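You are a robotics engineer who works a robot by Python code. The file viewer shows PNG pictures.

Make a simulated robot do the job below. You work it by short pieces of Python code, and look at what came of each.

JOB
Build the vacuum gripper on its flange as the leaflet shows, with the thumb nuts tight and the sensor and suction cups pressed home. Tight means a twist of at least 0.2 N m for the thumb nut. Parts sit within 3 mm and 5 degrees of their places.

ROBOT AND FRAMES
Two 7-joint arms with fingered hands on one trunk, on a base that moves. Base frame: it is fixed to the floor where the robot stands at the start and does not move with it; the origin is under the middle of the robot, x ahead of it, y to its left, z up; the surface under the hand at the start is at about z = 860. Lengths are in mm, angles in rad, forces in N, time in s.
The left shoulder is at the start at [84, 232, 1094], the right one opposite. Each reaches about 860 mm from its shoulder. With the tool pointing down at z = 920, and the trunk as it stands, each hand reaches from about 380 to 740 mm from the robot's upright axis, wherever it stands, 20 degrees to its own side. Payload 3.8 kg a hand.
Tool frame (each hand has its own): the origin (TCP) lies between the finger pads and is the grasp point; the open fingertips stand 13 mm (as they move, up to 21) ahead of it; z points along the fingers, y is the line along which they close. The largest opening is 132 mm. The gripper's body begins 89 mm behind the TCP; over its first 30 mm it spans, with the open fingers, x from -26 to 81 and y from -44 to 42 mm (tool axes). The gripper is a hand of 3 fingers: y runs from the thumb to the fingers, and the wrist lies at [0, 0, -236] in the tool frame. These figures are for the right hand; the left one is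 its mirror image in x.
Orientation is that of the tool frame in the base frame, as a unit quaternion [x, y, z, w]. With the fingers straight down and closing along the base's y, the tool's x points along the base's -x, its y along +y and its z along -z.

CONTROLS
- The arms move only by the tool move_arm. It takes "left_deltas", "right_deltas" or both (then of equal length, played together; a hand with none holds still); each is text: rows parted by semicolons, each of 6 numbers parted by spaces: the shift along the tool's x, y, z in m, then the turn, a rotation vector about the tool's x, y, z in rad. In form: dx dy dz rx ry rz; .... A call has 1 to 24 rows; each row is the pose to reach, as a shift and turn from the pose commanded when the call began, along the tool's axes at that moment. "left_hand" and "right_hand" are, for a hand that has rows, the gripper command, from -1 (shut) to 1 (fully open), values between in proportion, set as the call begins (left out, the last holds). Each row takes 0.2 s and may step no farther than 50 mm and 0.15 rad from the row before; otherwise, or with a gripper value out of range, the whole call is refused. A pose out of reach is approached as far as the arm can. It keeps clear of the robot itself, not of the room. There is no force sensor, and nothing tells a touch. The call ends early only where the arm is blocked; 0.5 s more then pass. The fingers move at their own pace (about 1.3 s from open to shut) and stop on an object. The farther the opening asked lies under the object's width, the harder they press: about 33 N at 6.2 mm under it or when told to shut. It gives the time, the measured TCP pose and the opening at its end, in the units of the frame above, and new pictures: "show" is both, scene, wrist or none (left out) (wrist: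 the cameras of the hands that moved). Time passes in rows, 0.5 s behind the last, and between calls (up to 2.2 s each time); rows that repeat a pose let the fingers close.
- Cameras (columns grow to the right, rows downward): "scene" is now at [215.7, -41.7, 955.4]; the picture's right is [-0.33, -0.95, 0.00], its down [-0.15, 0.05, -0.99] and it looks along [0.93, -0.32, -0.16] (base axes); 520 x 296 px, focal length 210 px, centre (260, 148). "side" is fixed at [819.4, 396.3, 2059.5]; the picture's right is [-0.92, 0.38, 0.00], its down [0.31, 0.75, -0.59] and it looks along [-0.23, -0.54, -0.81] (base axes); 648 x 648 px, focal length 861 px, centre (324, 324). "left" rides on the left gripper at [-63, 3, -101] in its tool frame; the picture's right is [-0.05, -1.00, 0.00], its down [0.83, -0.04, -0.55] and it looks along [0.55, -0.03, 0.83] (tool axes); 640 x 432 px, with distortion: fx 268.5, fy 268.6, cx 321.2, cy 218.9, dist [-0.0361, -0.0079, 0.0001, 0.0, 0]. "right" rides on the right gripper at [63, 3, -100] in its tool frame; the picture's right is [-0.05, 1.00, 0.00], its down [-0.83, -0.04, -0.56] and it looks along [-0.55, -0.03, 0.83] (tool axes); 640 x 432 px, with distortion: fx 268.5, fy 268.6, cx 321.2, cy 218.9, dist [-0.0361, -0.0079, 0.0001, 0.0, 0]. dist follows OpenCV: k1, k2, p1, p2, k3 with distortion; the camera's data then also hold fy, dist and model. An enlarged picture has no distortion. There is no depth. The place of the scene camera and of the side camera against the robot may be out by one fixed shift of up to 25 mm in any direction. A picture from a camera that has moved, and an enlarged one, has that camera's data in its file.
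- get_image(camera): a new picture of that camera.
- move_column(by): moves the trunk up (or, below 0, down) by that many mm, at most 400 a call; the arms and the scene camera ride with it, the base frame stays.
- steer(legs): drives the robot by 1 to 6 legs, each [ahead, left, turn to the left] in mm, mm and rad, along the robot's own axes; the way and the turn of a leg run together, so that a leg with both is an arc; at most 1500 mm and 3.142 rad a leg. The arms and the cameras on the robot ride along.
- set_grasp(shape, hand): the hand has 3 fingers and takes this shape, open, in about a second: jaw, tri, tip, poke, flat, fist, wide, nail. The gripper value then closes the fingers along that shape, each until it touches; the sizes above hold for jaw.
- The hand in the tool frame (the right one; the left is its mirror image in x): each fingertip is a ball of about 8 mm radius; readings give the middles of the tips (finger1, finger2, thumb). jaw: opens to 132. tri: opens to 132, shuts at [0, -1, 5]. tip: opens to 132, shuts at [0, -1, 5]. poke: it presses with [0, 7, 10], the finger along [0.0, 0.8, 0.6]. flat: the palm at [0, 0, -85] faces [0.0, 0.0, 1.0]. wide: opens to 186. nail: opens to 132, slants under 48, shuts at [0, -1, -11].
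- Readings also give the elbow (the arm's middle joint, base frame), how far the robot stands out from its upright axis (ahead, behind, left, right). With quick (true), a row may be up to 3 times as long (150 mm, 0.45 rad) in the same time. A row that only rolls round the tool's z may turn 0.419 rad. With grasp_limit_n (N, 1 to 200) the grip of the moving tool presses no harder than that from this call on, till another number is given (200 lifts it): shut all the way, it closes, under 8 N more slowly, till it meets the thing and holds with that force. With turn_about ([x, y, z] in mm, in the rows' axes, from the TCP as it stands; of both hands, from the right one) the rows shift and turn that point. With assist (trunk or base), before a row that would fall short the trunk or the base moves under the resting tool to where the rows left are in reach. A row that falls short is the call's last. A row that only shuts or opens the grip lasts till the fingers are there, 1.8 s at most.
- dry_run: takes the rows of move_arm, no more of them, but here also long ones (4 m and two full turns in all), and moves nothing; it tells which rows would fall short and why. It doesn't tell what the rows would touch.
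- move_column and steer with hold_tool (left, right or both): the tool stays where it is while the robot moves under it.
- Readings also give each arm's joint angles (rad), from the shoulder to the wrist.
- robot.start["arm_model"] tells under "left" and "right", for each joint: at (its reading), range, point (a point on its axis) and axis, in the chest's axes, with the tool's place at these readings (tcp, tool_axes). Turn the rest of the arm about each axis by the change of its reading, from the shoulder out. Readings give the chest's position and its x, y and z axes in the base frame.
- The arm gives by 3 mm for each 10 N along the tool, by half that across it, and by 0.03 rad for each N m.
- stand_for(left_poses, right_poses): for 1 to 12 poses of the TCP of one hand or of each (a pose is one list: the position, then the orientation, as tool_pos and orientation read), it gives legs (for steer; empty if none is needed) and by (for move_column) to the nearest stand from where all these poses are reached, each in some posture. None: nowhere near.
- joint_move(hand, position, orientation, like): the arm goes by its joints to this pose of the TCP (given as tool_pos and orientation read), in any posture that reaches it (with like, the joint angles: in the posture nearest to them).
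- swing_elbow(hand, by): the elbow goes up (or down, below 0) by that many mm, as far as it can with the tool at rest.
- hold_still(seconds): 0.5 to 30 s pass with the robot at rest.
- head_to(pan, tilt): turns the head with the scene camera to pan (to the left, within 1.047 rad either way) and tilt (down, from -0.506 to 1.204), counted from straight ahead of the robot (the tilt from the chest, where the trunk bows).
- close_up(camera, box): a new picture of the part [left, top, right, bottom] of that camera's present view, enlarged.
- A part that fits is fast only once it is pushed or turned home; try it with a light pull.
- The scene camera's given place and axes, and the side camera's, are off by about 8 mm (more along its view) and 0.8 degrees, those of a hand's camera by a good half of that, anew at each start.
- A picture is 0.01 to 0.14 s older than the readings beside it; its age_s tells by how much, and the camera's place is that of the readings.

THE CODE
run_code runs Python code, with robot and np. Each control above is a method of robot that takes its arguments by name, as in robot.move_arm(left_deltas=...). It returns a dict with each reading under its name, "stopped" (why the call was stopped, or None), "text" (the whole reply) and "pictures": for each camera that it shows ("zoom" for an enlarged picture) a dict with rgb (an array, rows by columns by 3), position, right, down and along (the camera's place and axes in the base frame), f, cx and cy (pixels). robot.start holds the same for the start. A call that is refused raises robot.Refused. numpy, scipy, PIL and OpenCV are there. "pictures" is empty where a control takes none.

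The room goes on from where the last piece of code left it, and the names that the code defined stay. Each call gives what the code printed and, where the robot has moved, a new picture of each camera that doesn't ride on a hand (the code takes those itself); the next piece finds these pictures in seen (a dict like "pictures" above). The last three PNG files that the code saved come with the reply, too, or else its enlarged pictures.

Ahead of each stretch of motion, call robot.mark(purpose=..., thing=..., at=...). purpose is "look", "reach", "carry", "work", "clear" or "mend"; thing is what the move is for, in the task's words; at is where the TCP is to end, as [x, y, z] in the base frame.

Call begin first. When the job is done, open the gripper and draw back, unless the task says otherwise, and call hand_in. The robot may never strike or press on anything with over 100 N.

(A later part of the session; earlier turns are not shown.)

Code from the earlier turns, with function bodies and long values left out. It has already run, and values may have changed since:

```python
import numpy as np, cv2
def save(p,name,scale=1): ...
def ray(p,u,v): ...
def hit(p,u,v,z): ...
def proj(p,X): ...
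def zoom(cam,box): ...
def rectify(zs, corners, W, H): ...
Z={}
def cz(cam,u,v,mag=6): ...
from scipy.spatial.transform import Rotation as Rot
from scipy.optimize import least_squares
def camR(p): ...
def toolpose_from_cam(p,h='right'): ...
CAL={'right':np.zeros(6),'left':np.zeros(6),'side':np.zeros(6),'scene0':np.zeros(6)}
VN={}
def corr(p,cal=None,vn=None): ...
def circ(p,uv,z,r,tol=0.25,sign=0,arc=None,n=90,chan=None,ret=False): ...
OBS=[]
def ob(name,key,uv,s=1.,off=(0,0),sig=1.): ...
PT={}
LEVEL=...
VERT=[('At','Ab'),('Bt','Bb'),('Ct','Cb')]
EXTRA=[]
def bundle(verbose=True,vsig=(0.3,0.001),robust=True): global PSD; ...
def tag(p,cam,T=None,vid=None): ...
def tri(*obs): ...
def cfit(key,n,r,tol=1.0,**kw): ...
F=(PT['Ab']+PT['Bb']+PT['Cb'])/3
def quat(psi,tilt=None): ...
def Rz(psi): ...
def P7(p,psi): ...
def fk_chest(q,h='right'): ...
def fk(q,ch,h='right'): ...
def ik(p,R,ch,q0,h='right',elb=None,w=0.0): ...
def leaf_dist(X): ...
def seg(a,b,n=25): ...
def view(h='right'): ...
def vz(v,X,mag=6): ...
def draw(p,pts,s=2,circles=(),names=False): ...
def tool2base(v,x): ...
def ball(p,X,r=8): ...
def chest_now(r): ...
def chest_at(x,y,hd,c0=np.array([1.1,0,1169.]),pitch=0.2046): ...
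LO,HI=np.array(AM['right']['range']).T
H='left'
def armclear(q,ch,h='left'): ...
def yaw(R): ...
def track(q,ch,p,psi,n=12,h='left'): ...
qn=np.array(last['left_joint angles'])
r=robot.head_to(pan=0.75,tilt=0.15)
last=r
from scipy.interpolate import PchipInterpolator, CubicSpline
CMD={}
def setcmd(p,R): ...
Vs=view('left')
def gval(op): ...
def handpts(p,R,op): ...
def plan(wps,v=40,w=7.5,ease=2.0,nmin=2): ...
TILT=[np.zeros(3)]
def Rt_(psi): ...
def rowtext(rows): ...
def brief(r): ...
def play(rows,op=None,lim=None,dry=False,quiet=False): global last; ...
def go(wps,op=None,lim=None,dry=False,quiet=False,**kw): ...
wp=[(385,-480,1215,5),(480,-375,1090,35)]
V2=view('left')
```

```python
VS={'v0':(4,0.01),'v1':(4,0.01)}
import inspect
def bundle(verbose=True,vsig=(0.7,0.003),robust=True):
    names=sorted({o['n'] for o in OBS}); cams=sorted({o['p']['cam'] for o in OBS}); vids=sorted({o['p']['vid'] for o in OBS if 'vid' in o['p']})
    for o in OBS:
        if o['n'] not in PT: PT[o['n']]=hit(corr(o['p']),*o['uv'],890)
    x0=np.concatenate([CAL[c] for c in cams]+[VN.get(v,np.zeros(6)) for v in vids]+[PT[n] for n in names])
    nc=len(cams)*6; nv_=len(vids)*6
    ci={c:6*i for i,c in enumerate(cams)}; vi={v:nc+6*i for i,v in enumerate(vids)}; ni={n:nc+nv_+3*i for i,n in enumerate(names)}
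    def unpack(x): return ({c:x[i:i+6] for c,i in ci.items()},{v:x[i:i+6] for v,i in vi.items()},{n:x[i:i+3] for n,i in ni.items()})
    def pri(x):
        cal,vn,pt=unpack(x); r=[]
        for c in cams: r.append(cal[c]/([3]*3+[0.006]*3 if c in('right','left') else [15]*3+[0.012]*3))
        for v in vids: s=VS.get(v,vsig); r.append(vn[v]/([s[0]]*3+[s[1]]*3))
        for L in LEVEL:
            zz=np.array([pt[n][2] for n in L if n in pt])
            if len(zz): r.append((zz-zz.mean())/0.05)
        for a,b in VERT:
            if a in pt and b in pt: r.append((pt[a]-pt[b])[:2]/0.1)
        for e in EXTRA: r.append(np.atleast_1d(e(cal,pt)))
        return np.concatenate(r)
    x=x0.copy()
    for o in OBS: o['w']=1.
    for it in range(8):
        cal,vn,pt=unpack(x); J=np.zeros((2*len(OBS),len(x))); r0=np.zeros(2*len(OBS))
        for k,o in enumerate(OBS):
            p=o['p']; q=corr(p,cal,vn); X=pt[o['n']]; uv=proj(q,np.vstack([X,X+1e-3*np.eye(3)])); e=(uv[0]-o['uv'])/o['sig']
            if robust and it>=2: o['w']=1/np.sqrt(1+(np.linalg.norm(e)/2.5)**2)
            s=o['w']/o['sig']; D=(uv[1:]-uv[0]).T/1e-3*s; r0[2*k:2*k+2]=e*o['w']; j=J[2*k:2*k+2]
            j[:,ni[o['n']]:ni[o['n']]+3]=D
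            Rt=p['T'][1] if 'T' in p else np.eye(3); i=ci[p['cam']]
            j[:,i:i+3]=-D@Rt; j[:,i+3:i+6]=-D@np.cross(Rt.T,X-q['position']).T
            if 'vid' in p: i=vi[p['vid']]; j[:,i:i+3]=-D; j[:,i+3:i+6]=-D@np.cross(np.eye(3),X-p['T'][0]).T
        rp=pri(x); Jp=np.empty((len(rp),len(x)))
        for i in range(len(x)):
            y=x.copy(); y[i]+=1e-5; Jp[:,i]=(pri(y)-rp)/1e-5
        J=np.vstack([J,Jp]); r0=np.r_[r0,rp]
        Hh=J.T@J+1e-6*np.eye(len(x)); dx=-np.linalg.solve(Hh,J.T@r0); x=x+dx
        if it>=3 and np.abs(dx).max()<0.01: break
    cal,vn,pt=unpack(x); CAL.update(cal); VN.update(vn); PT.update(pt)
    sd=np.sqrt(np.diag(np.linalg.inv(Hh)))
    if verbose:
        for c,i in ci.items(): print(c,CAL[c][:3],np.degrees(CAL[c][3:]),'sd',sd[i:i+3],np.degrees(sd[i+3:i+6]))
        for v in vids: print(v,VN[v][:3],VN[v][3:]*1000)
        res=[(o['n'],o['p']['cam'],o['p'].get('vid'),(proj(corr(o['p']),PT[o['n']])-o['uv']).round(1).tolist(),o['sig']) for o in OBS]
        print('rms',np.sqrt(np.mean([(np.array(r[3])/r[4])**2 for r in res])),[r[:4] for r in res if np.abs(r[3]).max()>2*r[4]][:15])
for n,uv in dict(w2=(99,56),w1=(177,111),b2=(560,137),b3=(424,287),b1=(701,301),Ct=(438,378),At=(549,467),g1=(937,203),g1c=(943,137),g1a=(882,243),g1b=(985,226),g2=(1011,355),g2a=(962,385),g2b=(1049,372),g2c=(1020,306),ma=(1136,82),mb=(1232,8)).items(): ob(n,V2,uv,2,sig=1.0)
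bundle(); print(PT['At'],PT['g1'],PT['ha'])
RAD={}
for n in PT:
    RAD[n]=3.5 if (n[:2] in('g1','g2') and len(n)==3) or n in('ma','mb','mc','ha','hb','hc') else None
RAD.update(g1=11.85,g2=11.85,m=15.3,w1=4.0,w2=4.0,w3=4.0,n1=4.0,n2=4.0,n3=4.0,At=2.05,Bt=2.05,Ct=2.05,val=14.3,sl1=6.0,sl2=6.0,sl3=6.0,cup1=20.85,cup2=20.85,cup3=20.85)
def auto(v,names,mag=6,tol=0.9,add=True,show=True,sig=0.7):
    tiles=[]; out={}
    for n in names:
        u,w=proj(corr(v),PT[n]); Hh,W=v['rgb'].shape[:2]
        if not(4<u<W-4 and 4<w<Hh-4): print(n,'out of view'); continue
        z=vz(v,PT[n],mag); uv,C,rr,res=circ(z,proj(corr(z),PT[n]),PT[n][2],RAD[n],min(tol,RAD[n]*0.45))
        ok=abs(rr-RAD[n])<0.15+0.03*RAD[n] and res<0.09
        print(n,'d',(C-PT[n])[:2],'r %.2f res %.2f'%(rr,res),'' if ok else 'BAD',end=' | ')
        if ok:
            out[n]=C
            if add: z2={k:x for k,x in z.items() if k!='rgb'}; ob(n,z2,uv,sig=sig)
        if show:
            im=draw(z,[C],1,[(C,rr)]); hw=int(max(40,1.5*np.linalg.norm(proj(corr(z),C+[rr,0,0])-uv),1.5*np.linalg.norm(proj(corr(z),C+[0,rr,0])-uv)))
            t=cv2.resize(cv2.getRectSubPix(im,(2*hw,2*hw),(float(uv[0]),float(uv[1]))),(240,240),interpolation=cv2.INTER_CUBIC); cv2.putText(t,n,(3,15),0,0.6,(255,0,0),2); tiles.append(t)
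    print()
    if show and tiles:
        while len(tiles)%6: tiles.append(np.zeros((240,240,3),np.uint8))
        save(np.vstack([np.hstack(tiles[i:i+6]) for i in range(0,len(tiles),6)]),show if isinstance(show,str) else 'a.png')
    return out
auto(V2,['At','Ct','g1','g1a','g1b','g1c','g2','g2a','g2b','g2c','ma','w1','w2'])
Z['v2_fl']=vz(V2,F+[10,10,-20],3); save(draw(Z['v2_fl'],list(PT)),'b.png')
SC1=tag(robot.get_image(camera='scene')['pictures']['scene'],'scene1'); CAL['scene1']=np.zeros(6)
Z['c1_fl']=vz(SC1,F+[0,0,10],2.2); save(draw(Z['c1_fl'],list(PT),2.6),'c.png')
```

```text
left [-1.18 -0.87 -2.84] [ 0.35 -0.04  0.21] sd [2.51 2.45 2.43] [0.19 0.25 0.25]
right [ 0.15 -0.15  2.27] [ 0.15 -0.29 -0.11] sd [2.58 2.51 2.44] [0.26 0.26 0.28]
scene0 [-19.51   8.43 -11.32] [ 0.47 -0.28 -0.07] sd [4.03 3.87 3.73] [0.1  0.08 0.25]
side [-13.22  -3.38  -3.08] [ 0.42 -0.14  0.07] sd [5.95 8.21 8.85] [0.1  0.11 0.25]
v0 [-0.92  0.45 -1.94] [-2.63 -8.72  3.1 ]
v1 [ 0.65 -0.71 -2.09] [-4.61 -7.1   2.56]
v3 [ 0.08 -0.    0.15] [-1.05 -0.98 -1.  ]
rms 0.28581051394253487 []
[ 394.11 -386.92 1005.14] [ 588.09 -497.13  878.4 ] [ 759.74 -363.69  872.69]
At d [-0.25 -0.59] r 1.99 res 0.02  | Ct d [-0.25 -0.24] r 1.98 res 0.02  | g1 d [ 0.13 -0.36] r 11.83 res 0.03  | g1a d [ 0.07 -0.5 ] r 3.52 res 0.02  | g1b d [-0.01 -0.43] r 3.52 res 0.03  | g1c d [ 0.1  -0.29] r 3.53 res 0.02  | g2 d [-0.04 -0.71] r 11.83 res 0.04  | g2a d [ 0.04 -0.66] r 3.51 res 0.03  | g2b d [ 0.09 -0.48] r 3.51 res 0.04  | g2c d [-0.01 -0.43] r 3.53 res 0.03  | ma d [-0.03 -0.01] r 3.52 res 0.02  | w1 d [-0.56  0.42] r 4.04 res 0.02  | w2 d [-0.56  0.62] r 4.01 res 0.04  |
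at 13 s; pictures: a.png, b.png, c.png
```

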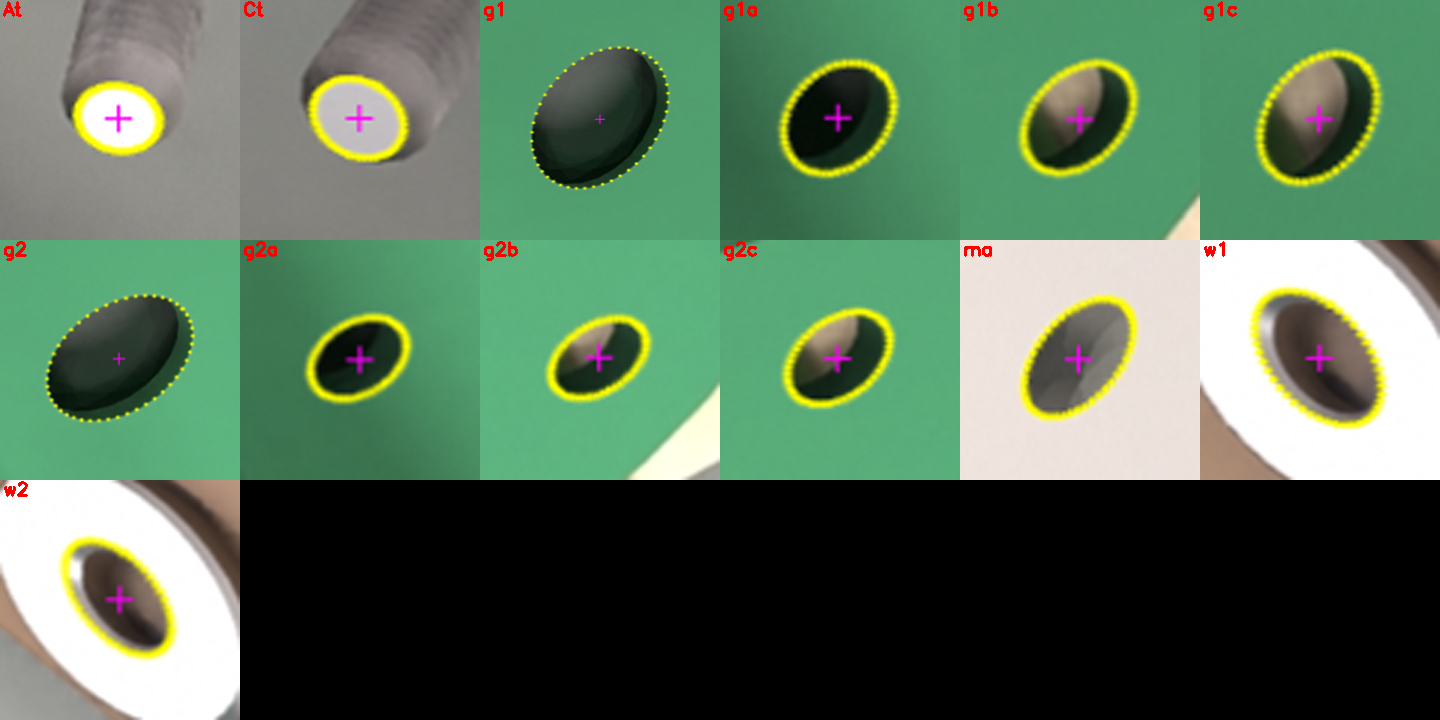

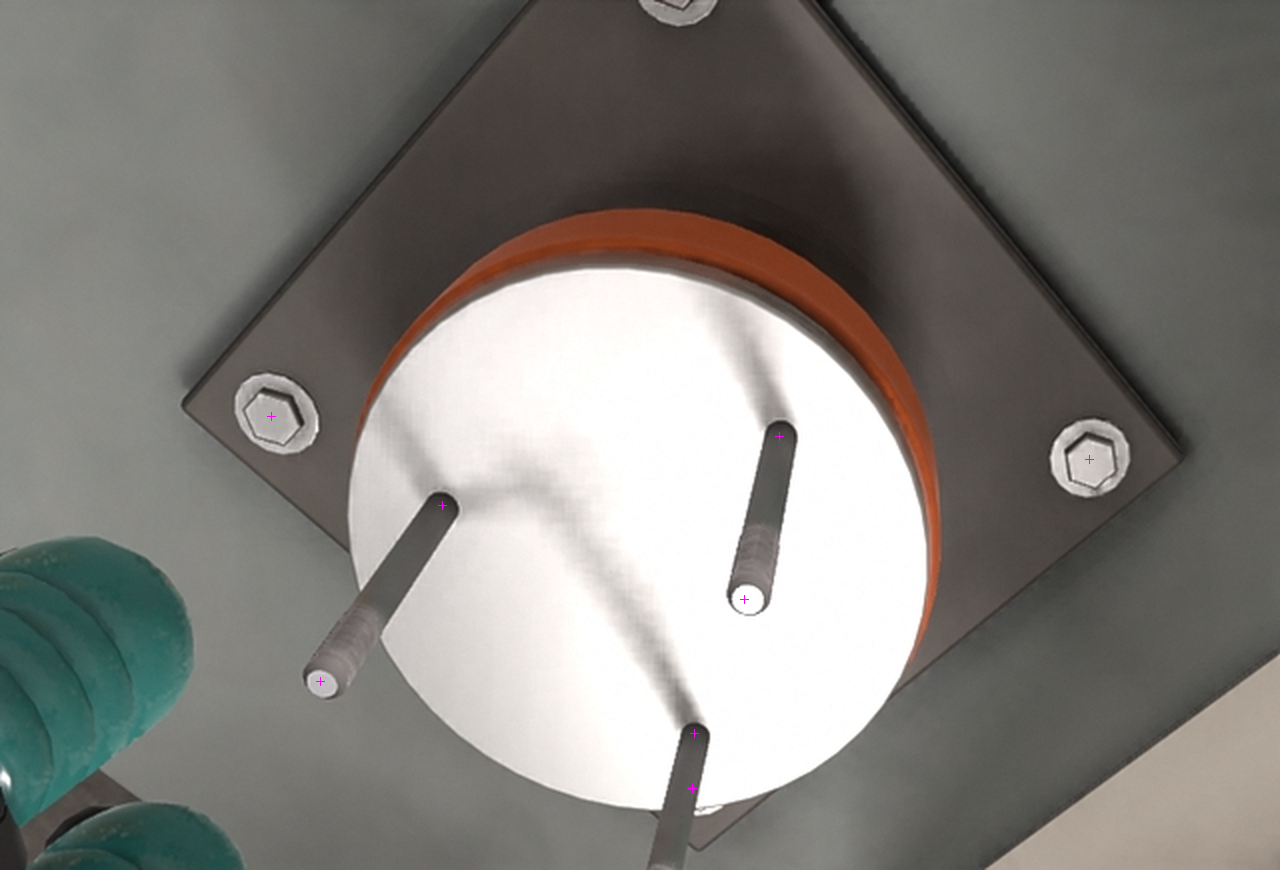

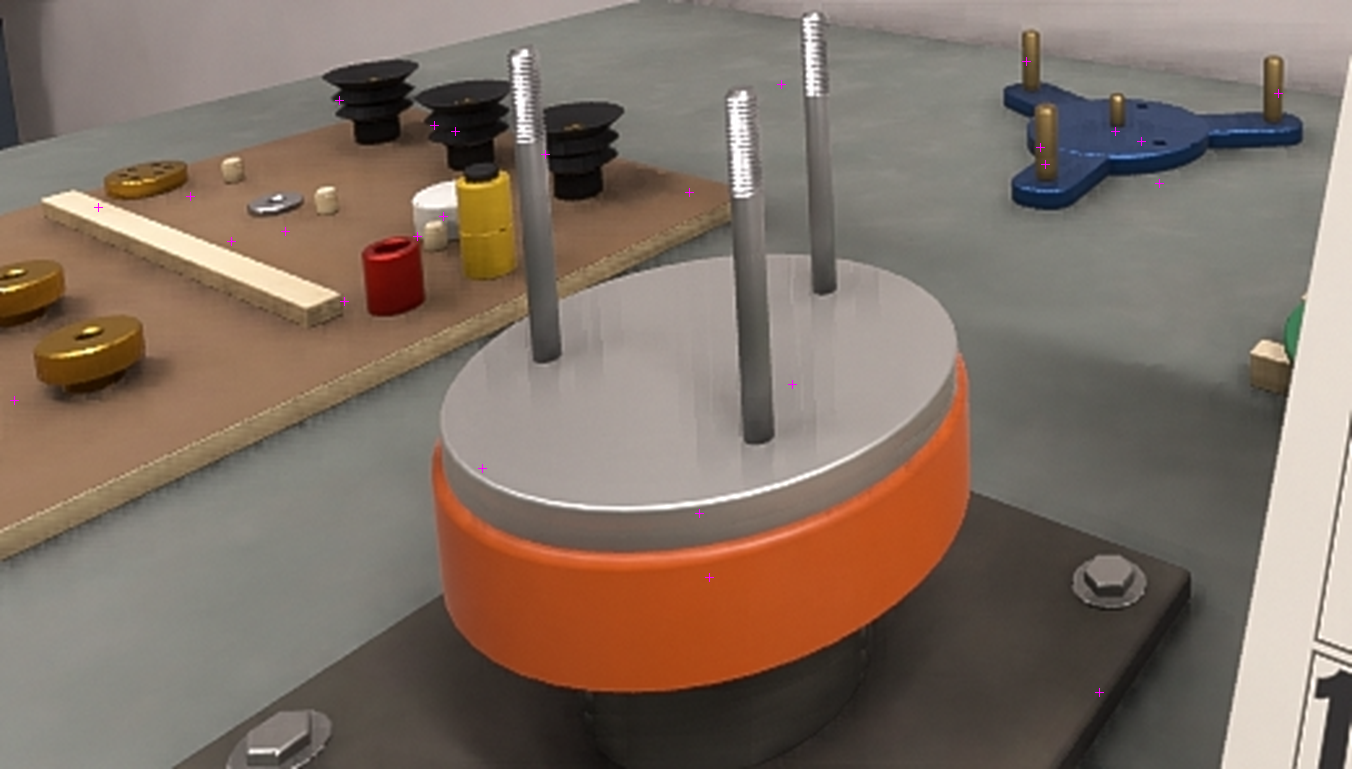

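```python
OBS[:]=[o for o in OBS if o['p'] is not V2]
for n,uv in dict(Bt=(748,599),b3=(272,418),b1=(1092,461)).items(): ob(n,'v2_fl',uv,2)
for n,uv in dict(Ct=(523,51),At=(740,92),Bt=(813,14),Cb=(546,354),Ab=(759,434),Bb=(824,287),b1=(1109,569),b4=(279,729),pa=(1046,106),pb=(1274,58),pc=(1031,32),p0=(1118,96),n1=(89,331),sl1=(392,247),sen=(481,169),w3=(275,202),val=(146,173),cup3=(371,72)).items(): ob(n,'c1_fl',uv,2.6)
bundle(); print(PT['At'],PT['g1'],PT['ha'])
tips=np.array(last['left_fingertips'])
S=tag(robot.get_image(camera='side')['pictures']['side'],'side')
rows=[]
for v,m in ((V2,5),(SC1,6)):
    ims=[]
    for t in tips:
        X=tool2base(V2,t); z=vz(v,X,m); ims.append(cv2.resize(draw(z,list(ball(z,X)[::2]),1),(620,int(620*z['rgb'].shape[0]/z['rgb'].shape[1]))))
    rows.append(np.hstack(ims))
save(np.vstack(rows),'a.png')
z=vz(S,tool2base(V2,[0,0,0]),5.5); save(draw(z,sum([list(ball(z,tool2base(V2,t))[::2]) for t in tips],[]),2),'b.png')
```

```text
left [-1.32 -0.62 -2.94] [ 0.46 -0.15  0.2 ] sd [2.47 2.4  2.39] [0.17 0.18 0.24]
right [-0.7  -0.05  2.01] [ 0.16 -0.3  -0.12] sd [2.53 2.48 2.43] [0.26 0.26 0.28]
scene0 [-17.59   7.49 -10.02] [ 0.45 -0.28 -0.06] sd [3.86 3.75 3.6 ] [0.09 0.08 0.24]
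scene1 [-22.37  -6.99  -7.86] [ 0.39  0.25 -0.08] sd [3.36 3.06 2.97] [0.11 0.12 0.24]
side [-13.3   -4.94  -5.31] [ 0.39 -0.14  0.1 ] sd [5.58 7.96 8.64] [0.09 0.1  0.23]
v0 [-0.15  0.53 -1.59] [-2.8  -8.46  3.27]
v1 [ 1.39 -0.62 -1.99] [-4.75 -6.91  2.7 ]
v3 [0.08 0.01 0.16] [-1.2  -1.66 -0.95]
rms 11.979188106594698 [('b4', 'scene1', None, [169.9, 126.0])]
[ 395.45 -386.92 1006.29] [ 588.97 -496.76  880.05] [ 760.04 -363.65  874.31]
at 13 s; pictures: a.png, b.png
```

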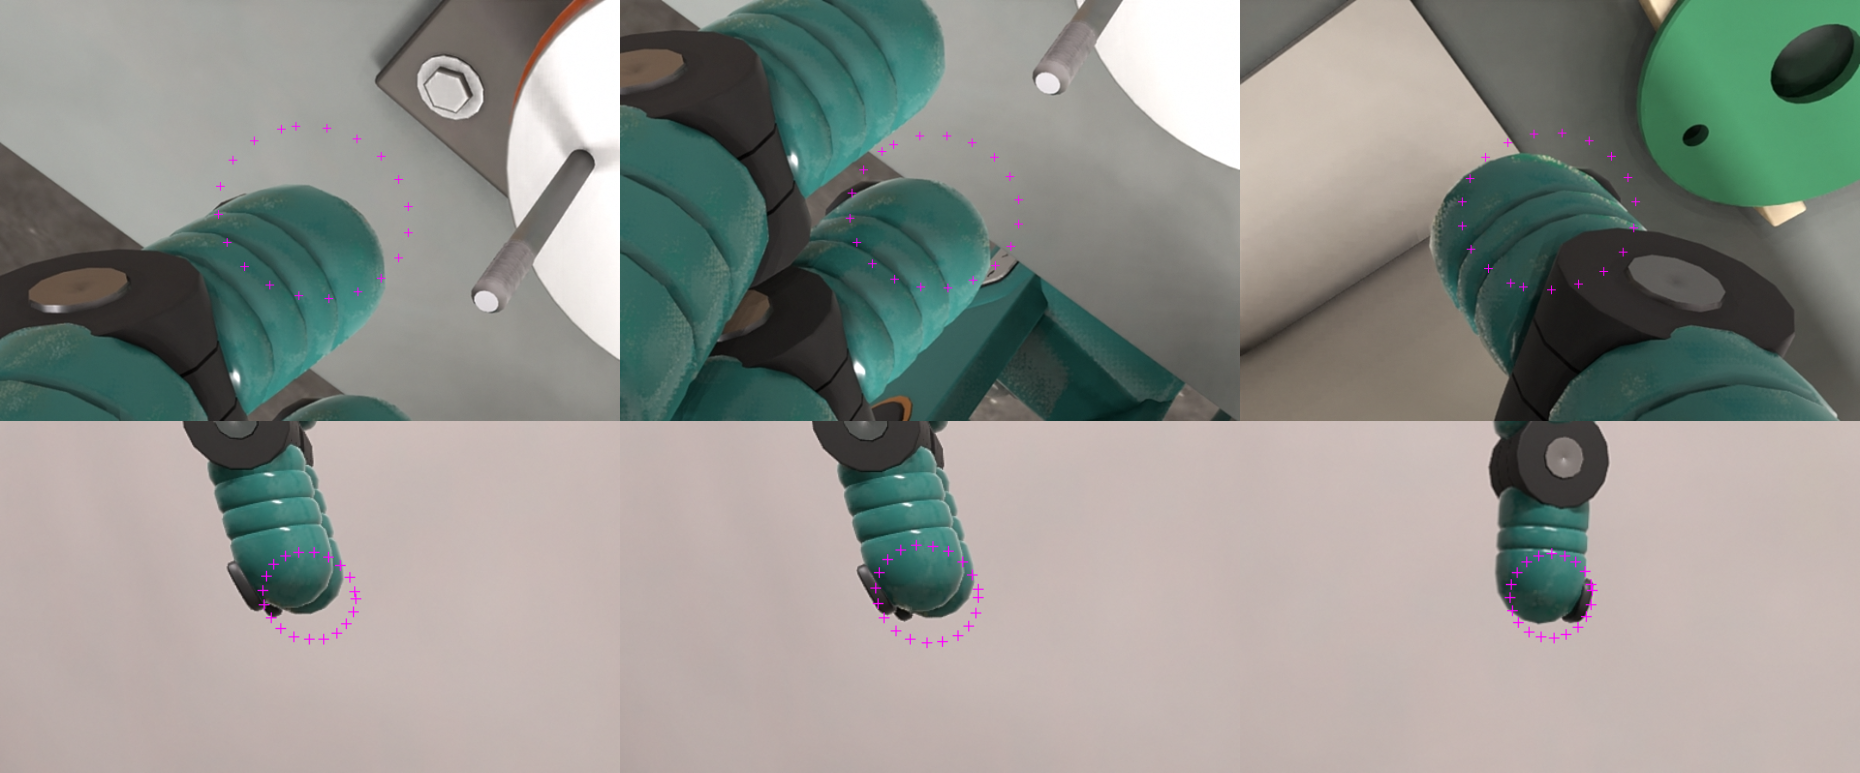

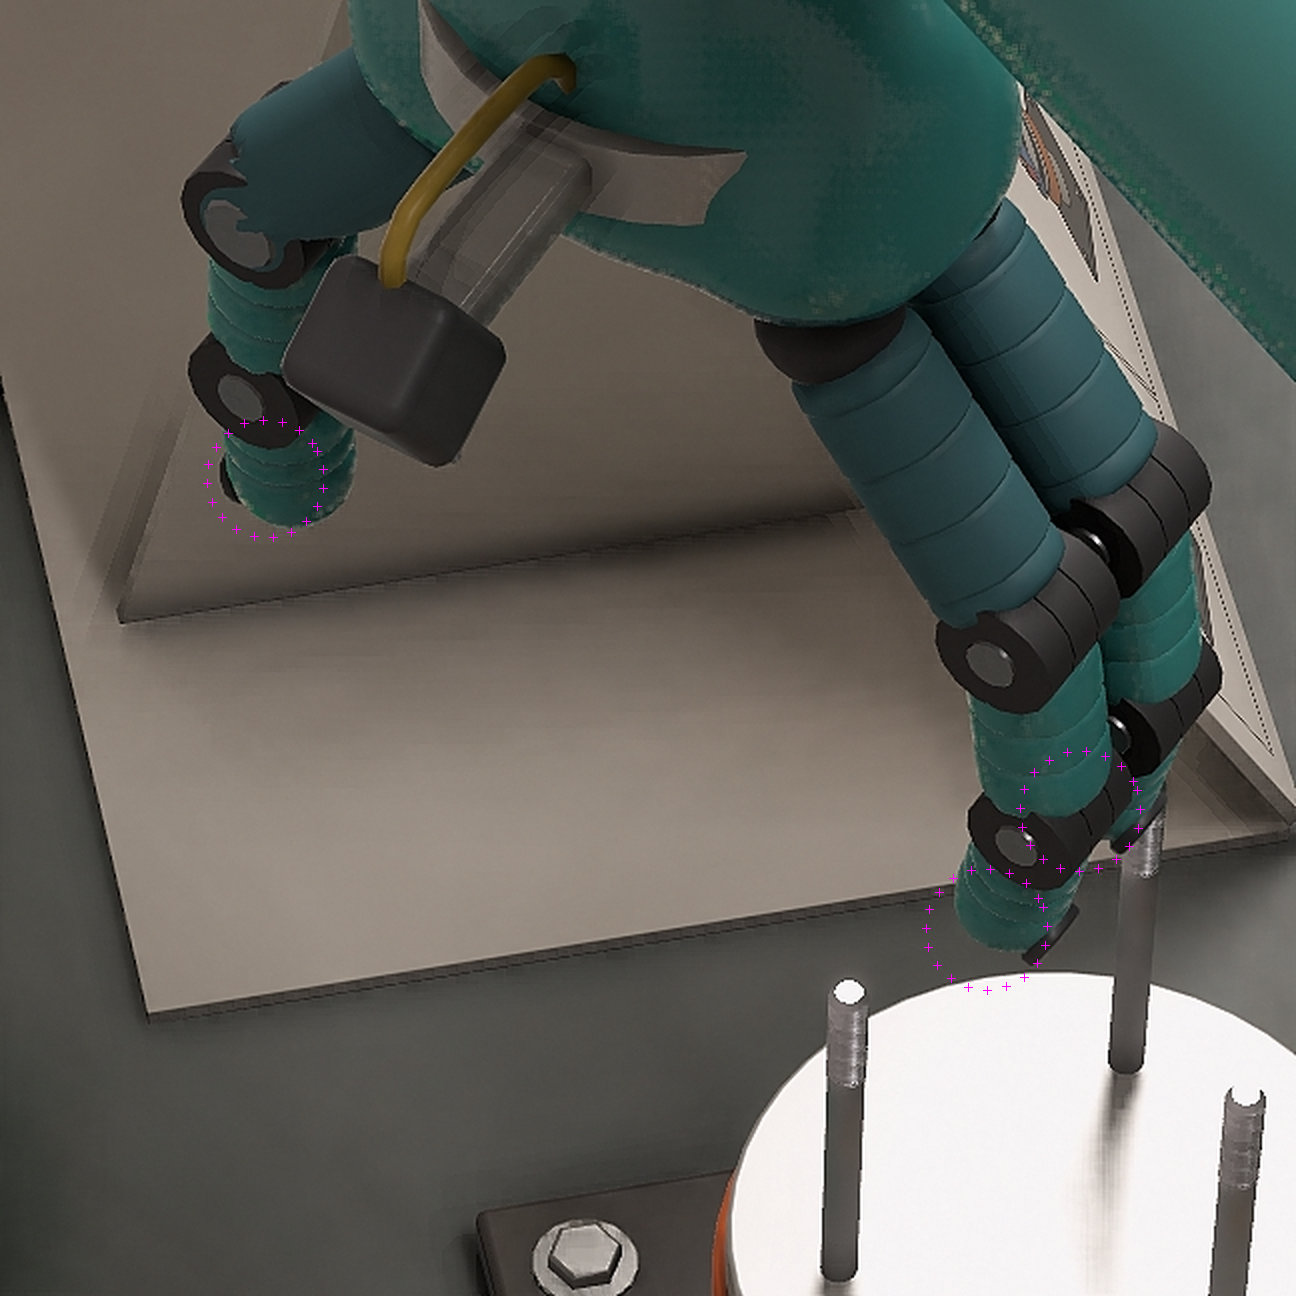

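```python
for o in OBS:
    if o['n']=='b4' and o['p']['cam']=='scene1': o['n']='b3'
SIDE2=tag(zoom('side',[290,70,390,170]),'side')
bundle(); print(PT['At'],PT['g1'],PT['ha'])
g=PT['g1']
wp=[(565,-440,1020,65),(g[0],g[1],925,77)]
go(wp,dry=True)
W=tool2base(V2,[0,0,-236]); save(draw(SIDE2,list(ball(SIDE2,W,38))+[W],1.5),'b.png')
```

```text
left [-1.33 -0.63 -2.95] [ 0.47 -0.14  0.21] sd [2.47 2.4  2.39] [0.17 0.18 0.24]
right [-0.7  -0.06  2.01] [ 0.16 -0.31 -0.12] sd [2.53 2.48 2.43] [0.26 0.26 0.28]
scene0 [-17.55   7.48 -10.06] [ 0.45 -0.28 -0.06] sd [3.86 3.75 3.6 ] [0.09 0.08 0.24]
scene1 [-22.45  -7.06  -7.88] [ 0.38  0.23 -0.08] sd [3.35 3.06 2.96] [0.11 0.11 0.24]
side [-13.4   -4.87  -5.42] [ 0.38 -0.15  0.1 ] sd [5.58 7.96 8.64] [0.09 0.1  0.23]
v0 [-0.14  0.54 -1.59] [-2.87 -8.51  3.27]
v1 [ 1.37 -0.63 -1.99] [-4.7  -6.99  2.67]
v3 [0.08 0.01 0.16] [-1.22 -1.67 -0.95]
rms 0.314171513735771 []
[ 395.46 -386.94 1006.3 ] [ 588.98 -496.78  880.1 ] [ 760.04 -363.68  874.36]
9 rows; hand to leaflet 68
every row is in reach
left fingertips at the last pose, as now bent (base frame): [[532.0, -470.0, 922.0], [526.0, -494.0, 922.0], [649.0, -510.0, 923.0]]
at 13 s; pictures: scene, side, b.png
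```

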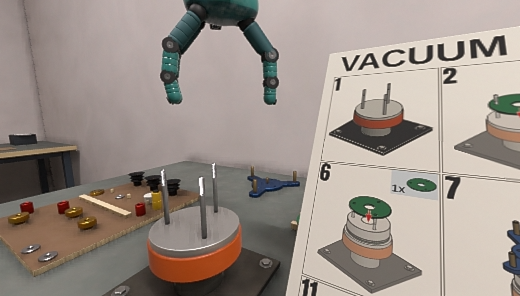

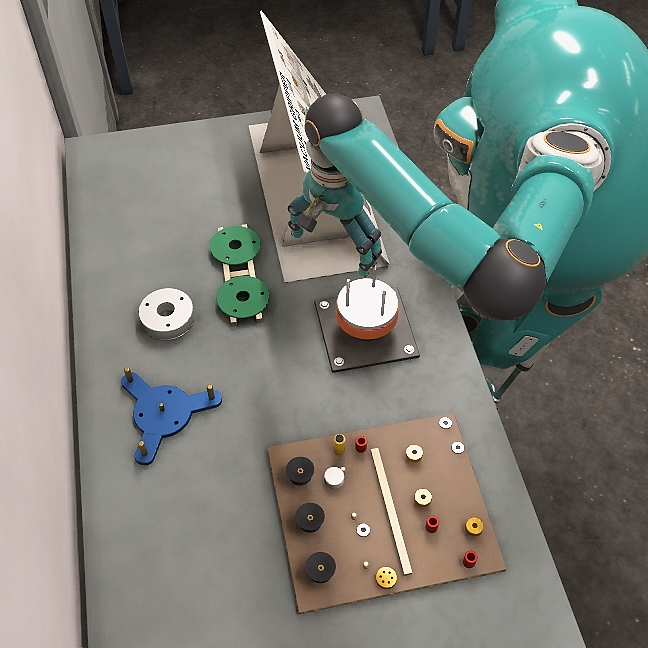

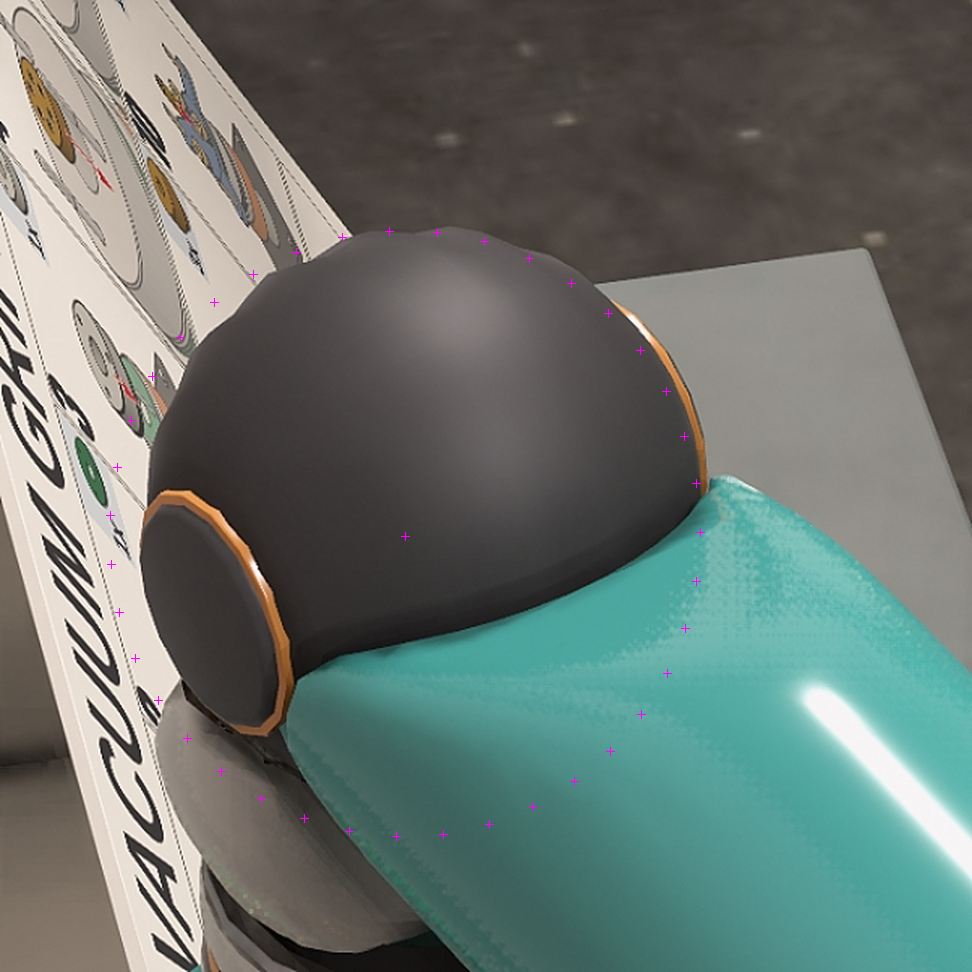

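```python
go(wp)
V3=view('left'); save(draw(V3,list(PT)),'b.png')
```

```text
t 14.9 pos [587.4, -495.8, 927.2] cmd [ 589.  -496.8  925. ] psi 77.1/77.0 lean [2. 7.] open 104.9 tips [[-12.9, 61.1, 5.2], [11.7, 60.8, 5.8], [0.6, -62.5, 4.1]]
   q [ 1.68  1.1  -1.51  1.62 -1.44  1.35  1.05] elbow [473.7, -227.0, 1224.8] leaf 117 chest [25.6, -496.7, 1171.1]  
   !! ["left joints allow a turn about the tool's z of: [4.014, -1.92]"]
at 15 s; pictures: scene, side, b.png
```

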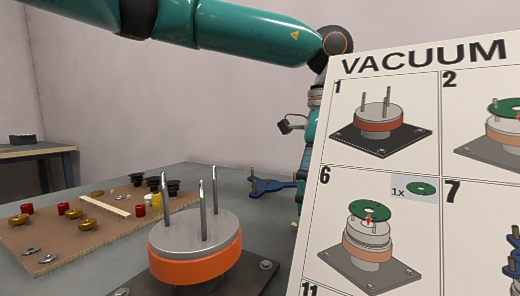

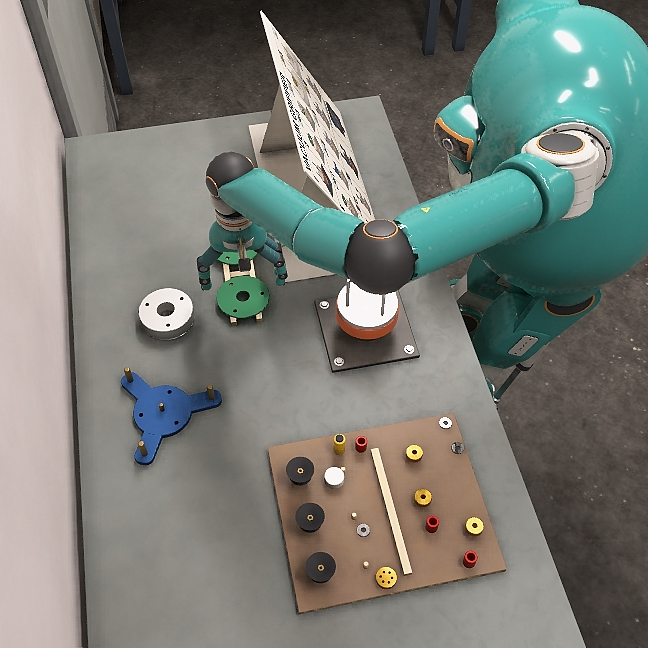

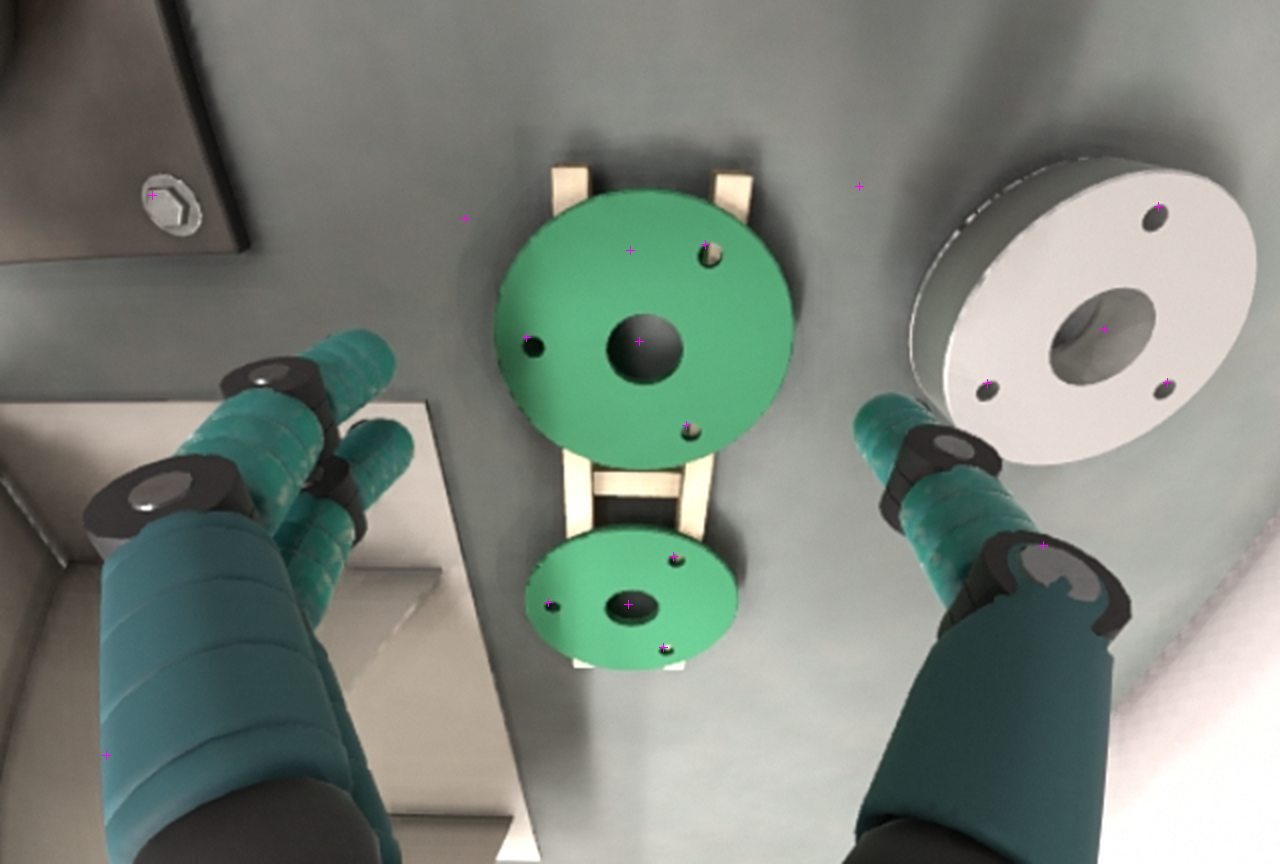

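```python
def pnp(p_uv_X,vid,sig=(1.5,0.006),cam=None):
    """fit the small pose correction of one view to (picture, pixel, point) triples"""
    def f(e):
        vn={vid:e}; r=[(proj(corr(p,None,vn),X)-uv)/s for p,uv,X,s in p_uv_X]
        return np.concatenate(r+[e/([sig[0]]*3+[sig[1]]*3)])
    s=least_squares(f,VN.get(vid,np.zeros(6)),x_scale=[1,1,1,.005,.005,.005]); VN[vid]=s.x; return s
def seed(v,d,s=2):
    r=pnp([(v,(np.array(uv,float)+0.5)/s-0.5,PT[n],0.4) for n,uv in d.items()],v['vid']); print('seed',VN[v['vid']][:3],VN[v['vid']][3:]*1000,np.abs(r.fun[:-6]).max())
seed(V3,dict(g1=(645,348),g1a=(533,346),g1b=(691,431),g1c=(710,254),g2a=(552,606),g2c=(676,560),ma=(988,390),mb=(1164,388),mc=(1155,216),b1=(165,207)))
auto(V3,['g1a','g1b','g1c','g2','g2a','g2b','g2c','ma','mb','mc','g1','m'],show=False)
bundle(); print(PT['At'],PT['g1'],PT['ha'],np.linalg.norm(PT['At']-PT['Bt'])/3**.5)
print(V3['T'][0],last['left_tool_pos'])
S=tag(robot.get_image(camera='side')['pictures']['side'],'side')
z=vz(S,tool2base(V3,[0,0,10]),6); save(draw(z,sum([list(ball(z,tool2base(V3,t))[::2]) for t in tips],[]),2),'b.png')
ims=[]
for t in tips:
    X=tool2base(V3,t); z=vz(V3,X,5); ims.append(cv2.resize(draw(z,list(ball(z,X)[::2]),1),(620,int(620*z['rgb'].shape[0]/z['rgb'].shape[1]))))
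save(np.hstack(ims),'a.png')
```

```text
seed [-0.95  2.92  1.17] [ 1.09 -1.73 -1.23] 1.6122926101567714
g1a d [ 0.04 -0.76] r 3.54 res 0.02  | g1b d [ 0.19 -0.89] r 3.54 res 0.02  | g1c d [ 0.31 -0.75] r 3.54 res 0.02  | g2 d [ 0.01 -1.14] r 11.84 res 0.03  | g2a d [-0.18 -1.08] r 3.52 res 0.01  | g2b d [-0.03 -1.25] r 3.52 res 0.02  | g2c d [ 0.06 -1.12] r 3.53 res 0.02  | ma d [ 0.43 -0.97] r 3.54 res 0.02  | mb d [ 0.43 -0.91] r 3.53 res 0.02  | mc d [ 0.56 -0.89] r 3.54 res 0.01  | g1 d [ 0.16 -0.82] r 11.85 res 0.02  | m d [ 0.55 -0.98] r 15.30 res 0.03  | 
left [-3.74 -2.47 -2.69] [ 0.55 -0.19  0.24] sd [1.39 1.34 2.37] [0.13 0.14 0.22]
right [-1.62 -0.57  1.85] [ 0.17 -0.32 -0.1 ] sd [2.34 2.28 2.42] [0.26 0.26 0.28]
scene0 [-16.36   8.7  -11.77] [ 0.42 -0.29 -0.1 ] sd [2.72 2.43 2.69] [0.09 0.07 0.22]
scene1 [-21.2   -8.45  -8.8 ] [ 0.36  0.22 -0.12] sd [2.48 2.24 2.52] [0.11 0.11 0.22]
side [-8.17 -0.75 -0.44] [ 0.36 -0.16  0.06] sd [3.72 4.07 4.98] [0.09 0.09 0.22]
v0 [ 0.69  0.06 -1.72] [-2.97 -8.33  2.94]
v1 [ 2.2  -1.07 -1.58] [-4.81 -6.86  2.31]
v3 [ 0.09 -0.28  0.29] [-0.71 -0.64 -1.04]
v4 [-0.08  0.31 -0.14] [ 0.19 -1.28 -0.18]
rms 0.30548499862699546 []
[ 397.85 -387.73 1004.98] [ 592.52 -498.45  878.08] [ 764.74 -364.64  872.25] 33.94341207791243
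[ 589.57 -494.91  925.42] [587.4, -495.8, 927.2]
at 15 s; pictures: b.png, a.png
```

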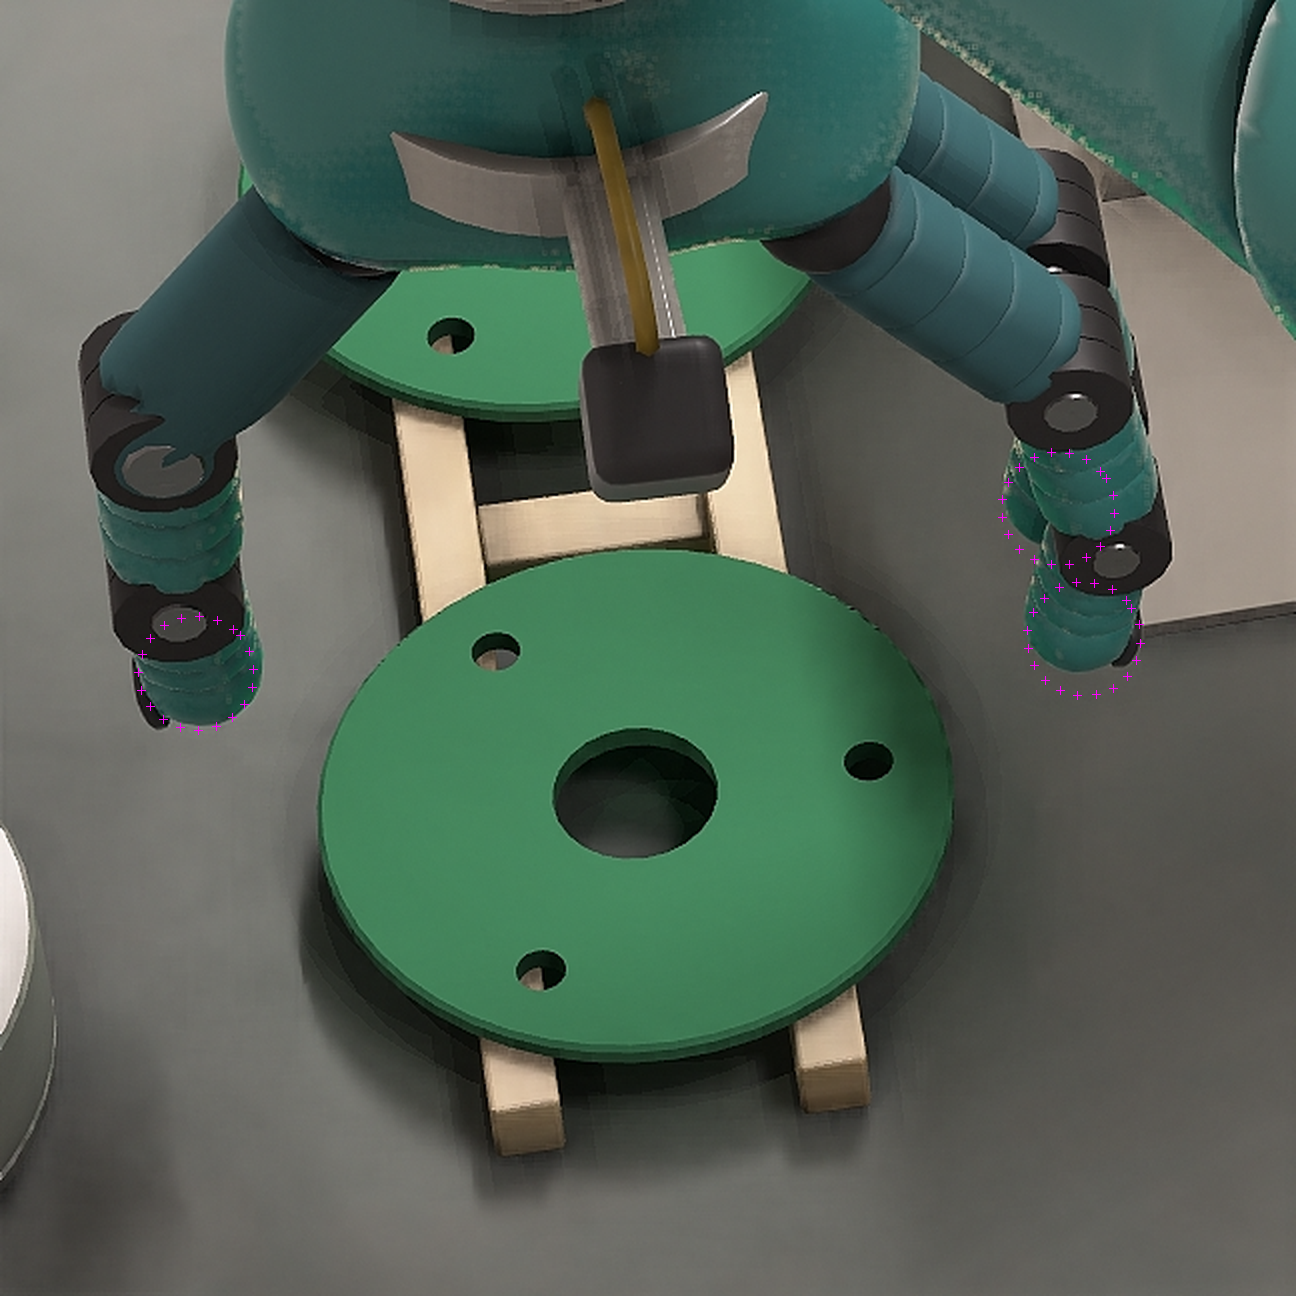

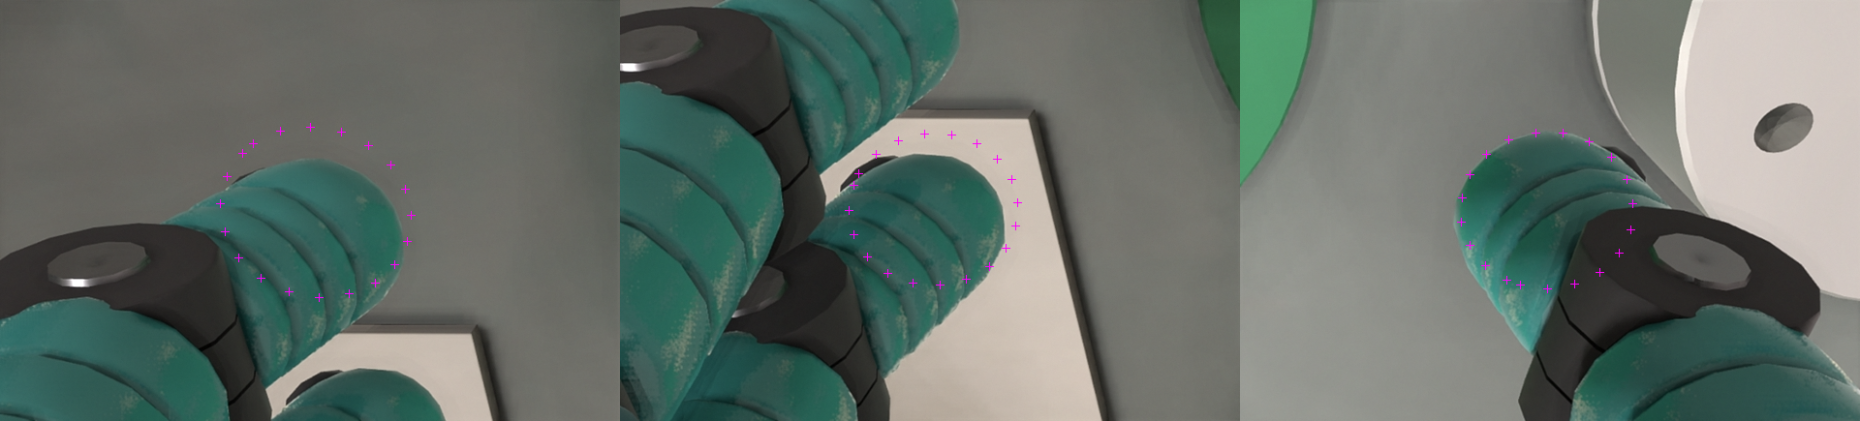

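```python
def ring(pt,ns):
    P=np.array([pt[n] for n in ns]); return (np.linalg.norm(P-np.roll(P,1,0),axis=1)-34*3**.5)/0.03
EXTRA[:]=[lambda cal,pt:np.concatenate([ring(pt,ns) for ns in (['At','Bt','Ct'],['g1a','g1b','g1c'],['g2a','g2b','g2c'],['ma','mb','mc'],['ha','hb','hc'])])]
bundle()
def truepose(v):
    e=VN.get(v['vid'],np.zeros(6)); return v['T'][0]+e[:3],Rot.from_rotvec(e[3:]).as_matrix()@v['T'][1]
for v in (Vs,V2,V3,view('left')):
    print(v['vid'],v['T'][0],v['T'][1][:2,2]*1000,yaw(v['T'][1]),'|',truepose(v)[0],truepose(v)[1][:2,2]*1000,yaw(truepose(v)[1]))
r=robot.get_image(camera='left'); print(r['text'])
print(PT['At'],PT['g1'],PT['ha'])
z=Z['c_sp']; print(hit(corr(z),460/2,393/2,862),hit(corr(z),460/2,352/2,PT['ha'][2]))
def zedge(p,uv,xy):
    o,d=ray(corr(p),*uv); t=(np.array(xy)-o[:2])@d[:2]/(d[:2]@d[:2]); return o[2]+t*d[2]
e=hit(corr(z),480/2,356/2,PT['ha'][2]-0.7); print(e,zedge(z,(480/2,394/2),e[:2]))
z=Z['s_g']; e=hit(corr(z),612/2,1177/2,PT['g1'][2]-4); print(e,zedge(z,(616/2,1216/2),e[:2]))
```

```text
left [-3.38 -2.43 -2.54] [ 0.56 -0.19  0.24] sd [1.27 1.32 2.35] [0.13 0.13 0.22]
right [-1.22 -0.73  1.75] [ 0.18 -0.32 -0.1 ] sd [2.19 2.26 2.41] [0.26 0.26 0.28]
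scene0 [-17.35   9.12 -12.36] [ 0.41 -0.29 -0.1 ] sd [1.6  2.19 2.44] [0.08 0.07 0.22]
scene1 [-22.12  -8.93  -9.05] [ 0.34  0.22 -0.12] sd [1.58 2.04 2.45] [0.1  0.11 0.22]
side [-8.19  0.83  1.42] [ 0.36 -0.18  0.06] sd [3.56 2.09 2.88] [0.08 0.09 0.22]
v0 [ 0.35 -0.08 -1.72] [-3.11 -8.43  2.94]
v1 [ 1.82 -1.22 -1.4 ] [-4.81 -7.06  2.27]
v3 [ 0.08 -0.23  0.44] [-0.76 -0.8  -1.02]
v4 [-0.04  0.27 -0.3 ] [ 0.16 -1.19 -0.21]
rms 0.31038089406519964 []
v2 [ 298.86 -641.12 1246.82] [-0.3  -3.63] -23.672963500210862 | [ 298.86 -641.12 1246.82] [-0.3  -3.63] -23.672963500210862
v3 [ 479.89 -372.05 1088.6 ] [2.21 4.54] 34.765501784069826 | [ 479.97 -372.28 1089.04] [3.01 3.78] 34.707570299352305
v4 [ 589.57 -494.91  925.42] [2.84 5.54] 77.02970592359158 | [ 589.53 -494.64  925.12] [4.02 5.7 ] 77.01816470464124
v5 [ 589.57 -494.91  925.42] [2.84 5.54] 77.02970592359158 | [ 589.57 -494.91  925.42] [2.84 5.54] 77.02970592359158
taken
[ 397.33 -387.96 1004.59] [ 592.44 -499.    877.36] [ 765.15 -364.84  871.57]
[ 759.34 -301.59  862.  ] [ 758.32 -301.29  871.57]
[ 753.41 -303.87  870.87] 862.1826720580281
[ 620.06 -453.11  873.36] 863.0341294573002
at 15 s; pictures: none, as the robot has not moved
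```

```python
def resync(v,rot=1.0):
    p,R=truepose(v); d=Rot.from_matrix(R@CMD['R'].T).as_rotvec()*rot; R=Rot.from_rotvec(d).as_matrix()@CMD['R']
    ps=yaw(R); ps+=360*np.round((CMD['psi']-ps)/360); print('resync',p-CMD['p'],d*1000); setcmd(p,R); CMD['psi']=ps
def here(): return np.r_[CMD['p'],CMD['psi']]
def grip(op,lim=None,n=1): return play([here()]*n,op=op,lim=lim)
resync(V3,0.9)
g=PT['g1']
robot.mark(purpose='reach',thing='gasket',at=[g[0],g[1],876])
go([(g[0],g[1],905,77),(g[0],g[1],876,77)],v=18)
V=view('left'); print(V['T'][0])
S=tag(robot.get_image(camera='side')['pictures']['side'],'side')
save(vz(S,g,6),'a.png',1.6); save(V,'b.png',2)
```

```text
resync [0.55 2.14 0.12] [ 5.13 -3.62  0.28]
t 16.3 pos [591.7, -500.0, 878.9] cmd [ 592.4 -499.   876. ] psi 77.2/77.0 lean [-3. -5.] open 104.9 tips [[-12.9, 61.1, 5.2], [11.7, 60.8, 5.8], [0.6, -62.5, 4.1]]
   q [ 1.61  1.05 -1.53  1.57 -1.49  1.27  1.04] elbow [476.4, -234.9, 1199.4] leaf 114 chest [25.7, -496.6, 1171.1]  
   !! ["left joints allow a turn about the tool's z of: [4.014, -1.92]"]
[ 592.18 -497.49  878.05]
at 16 s; pictures: scene, side, a.png, b.png
```

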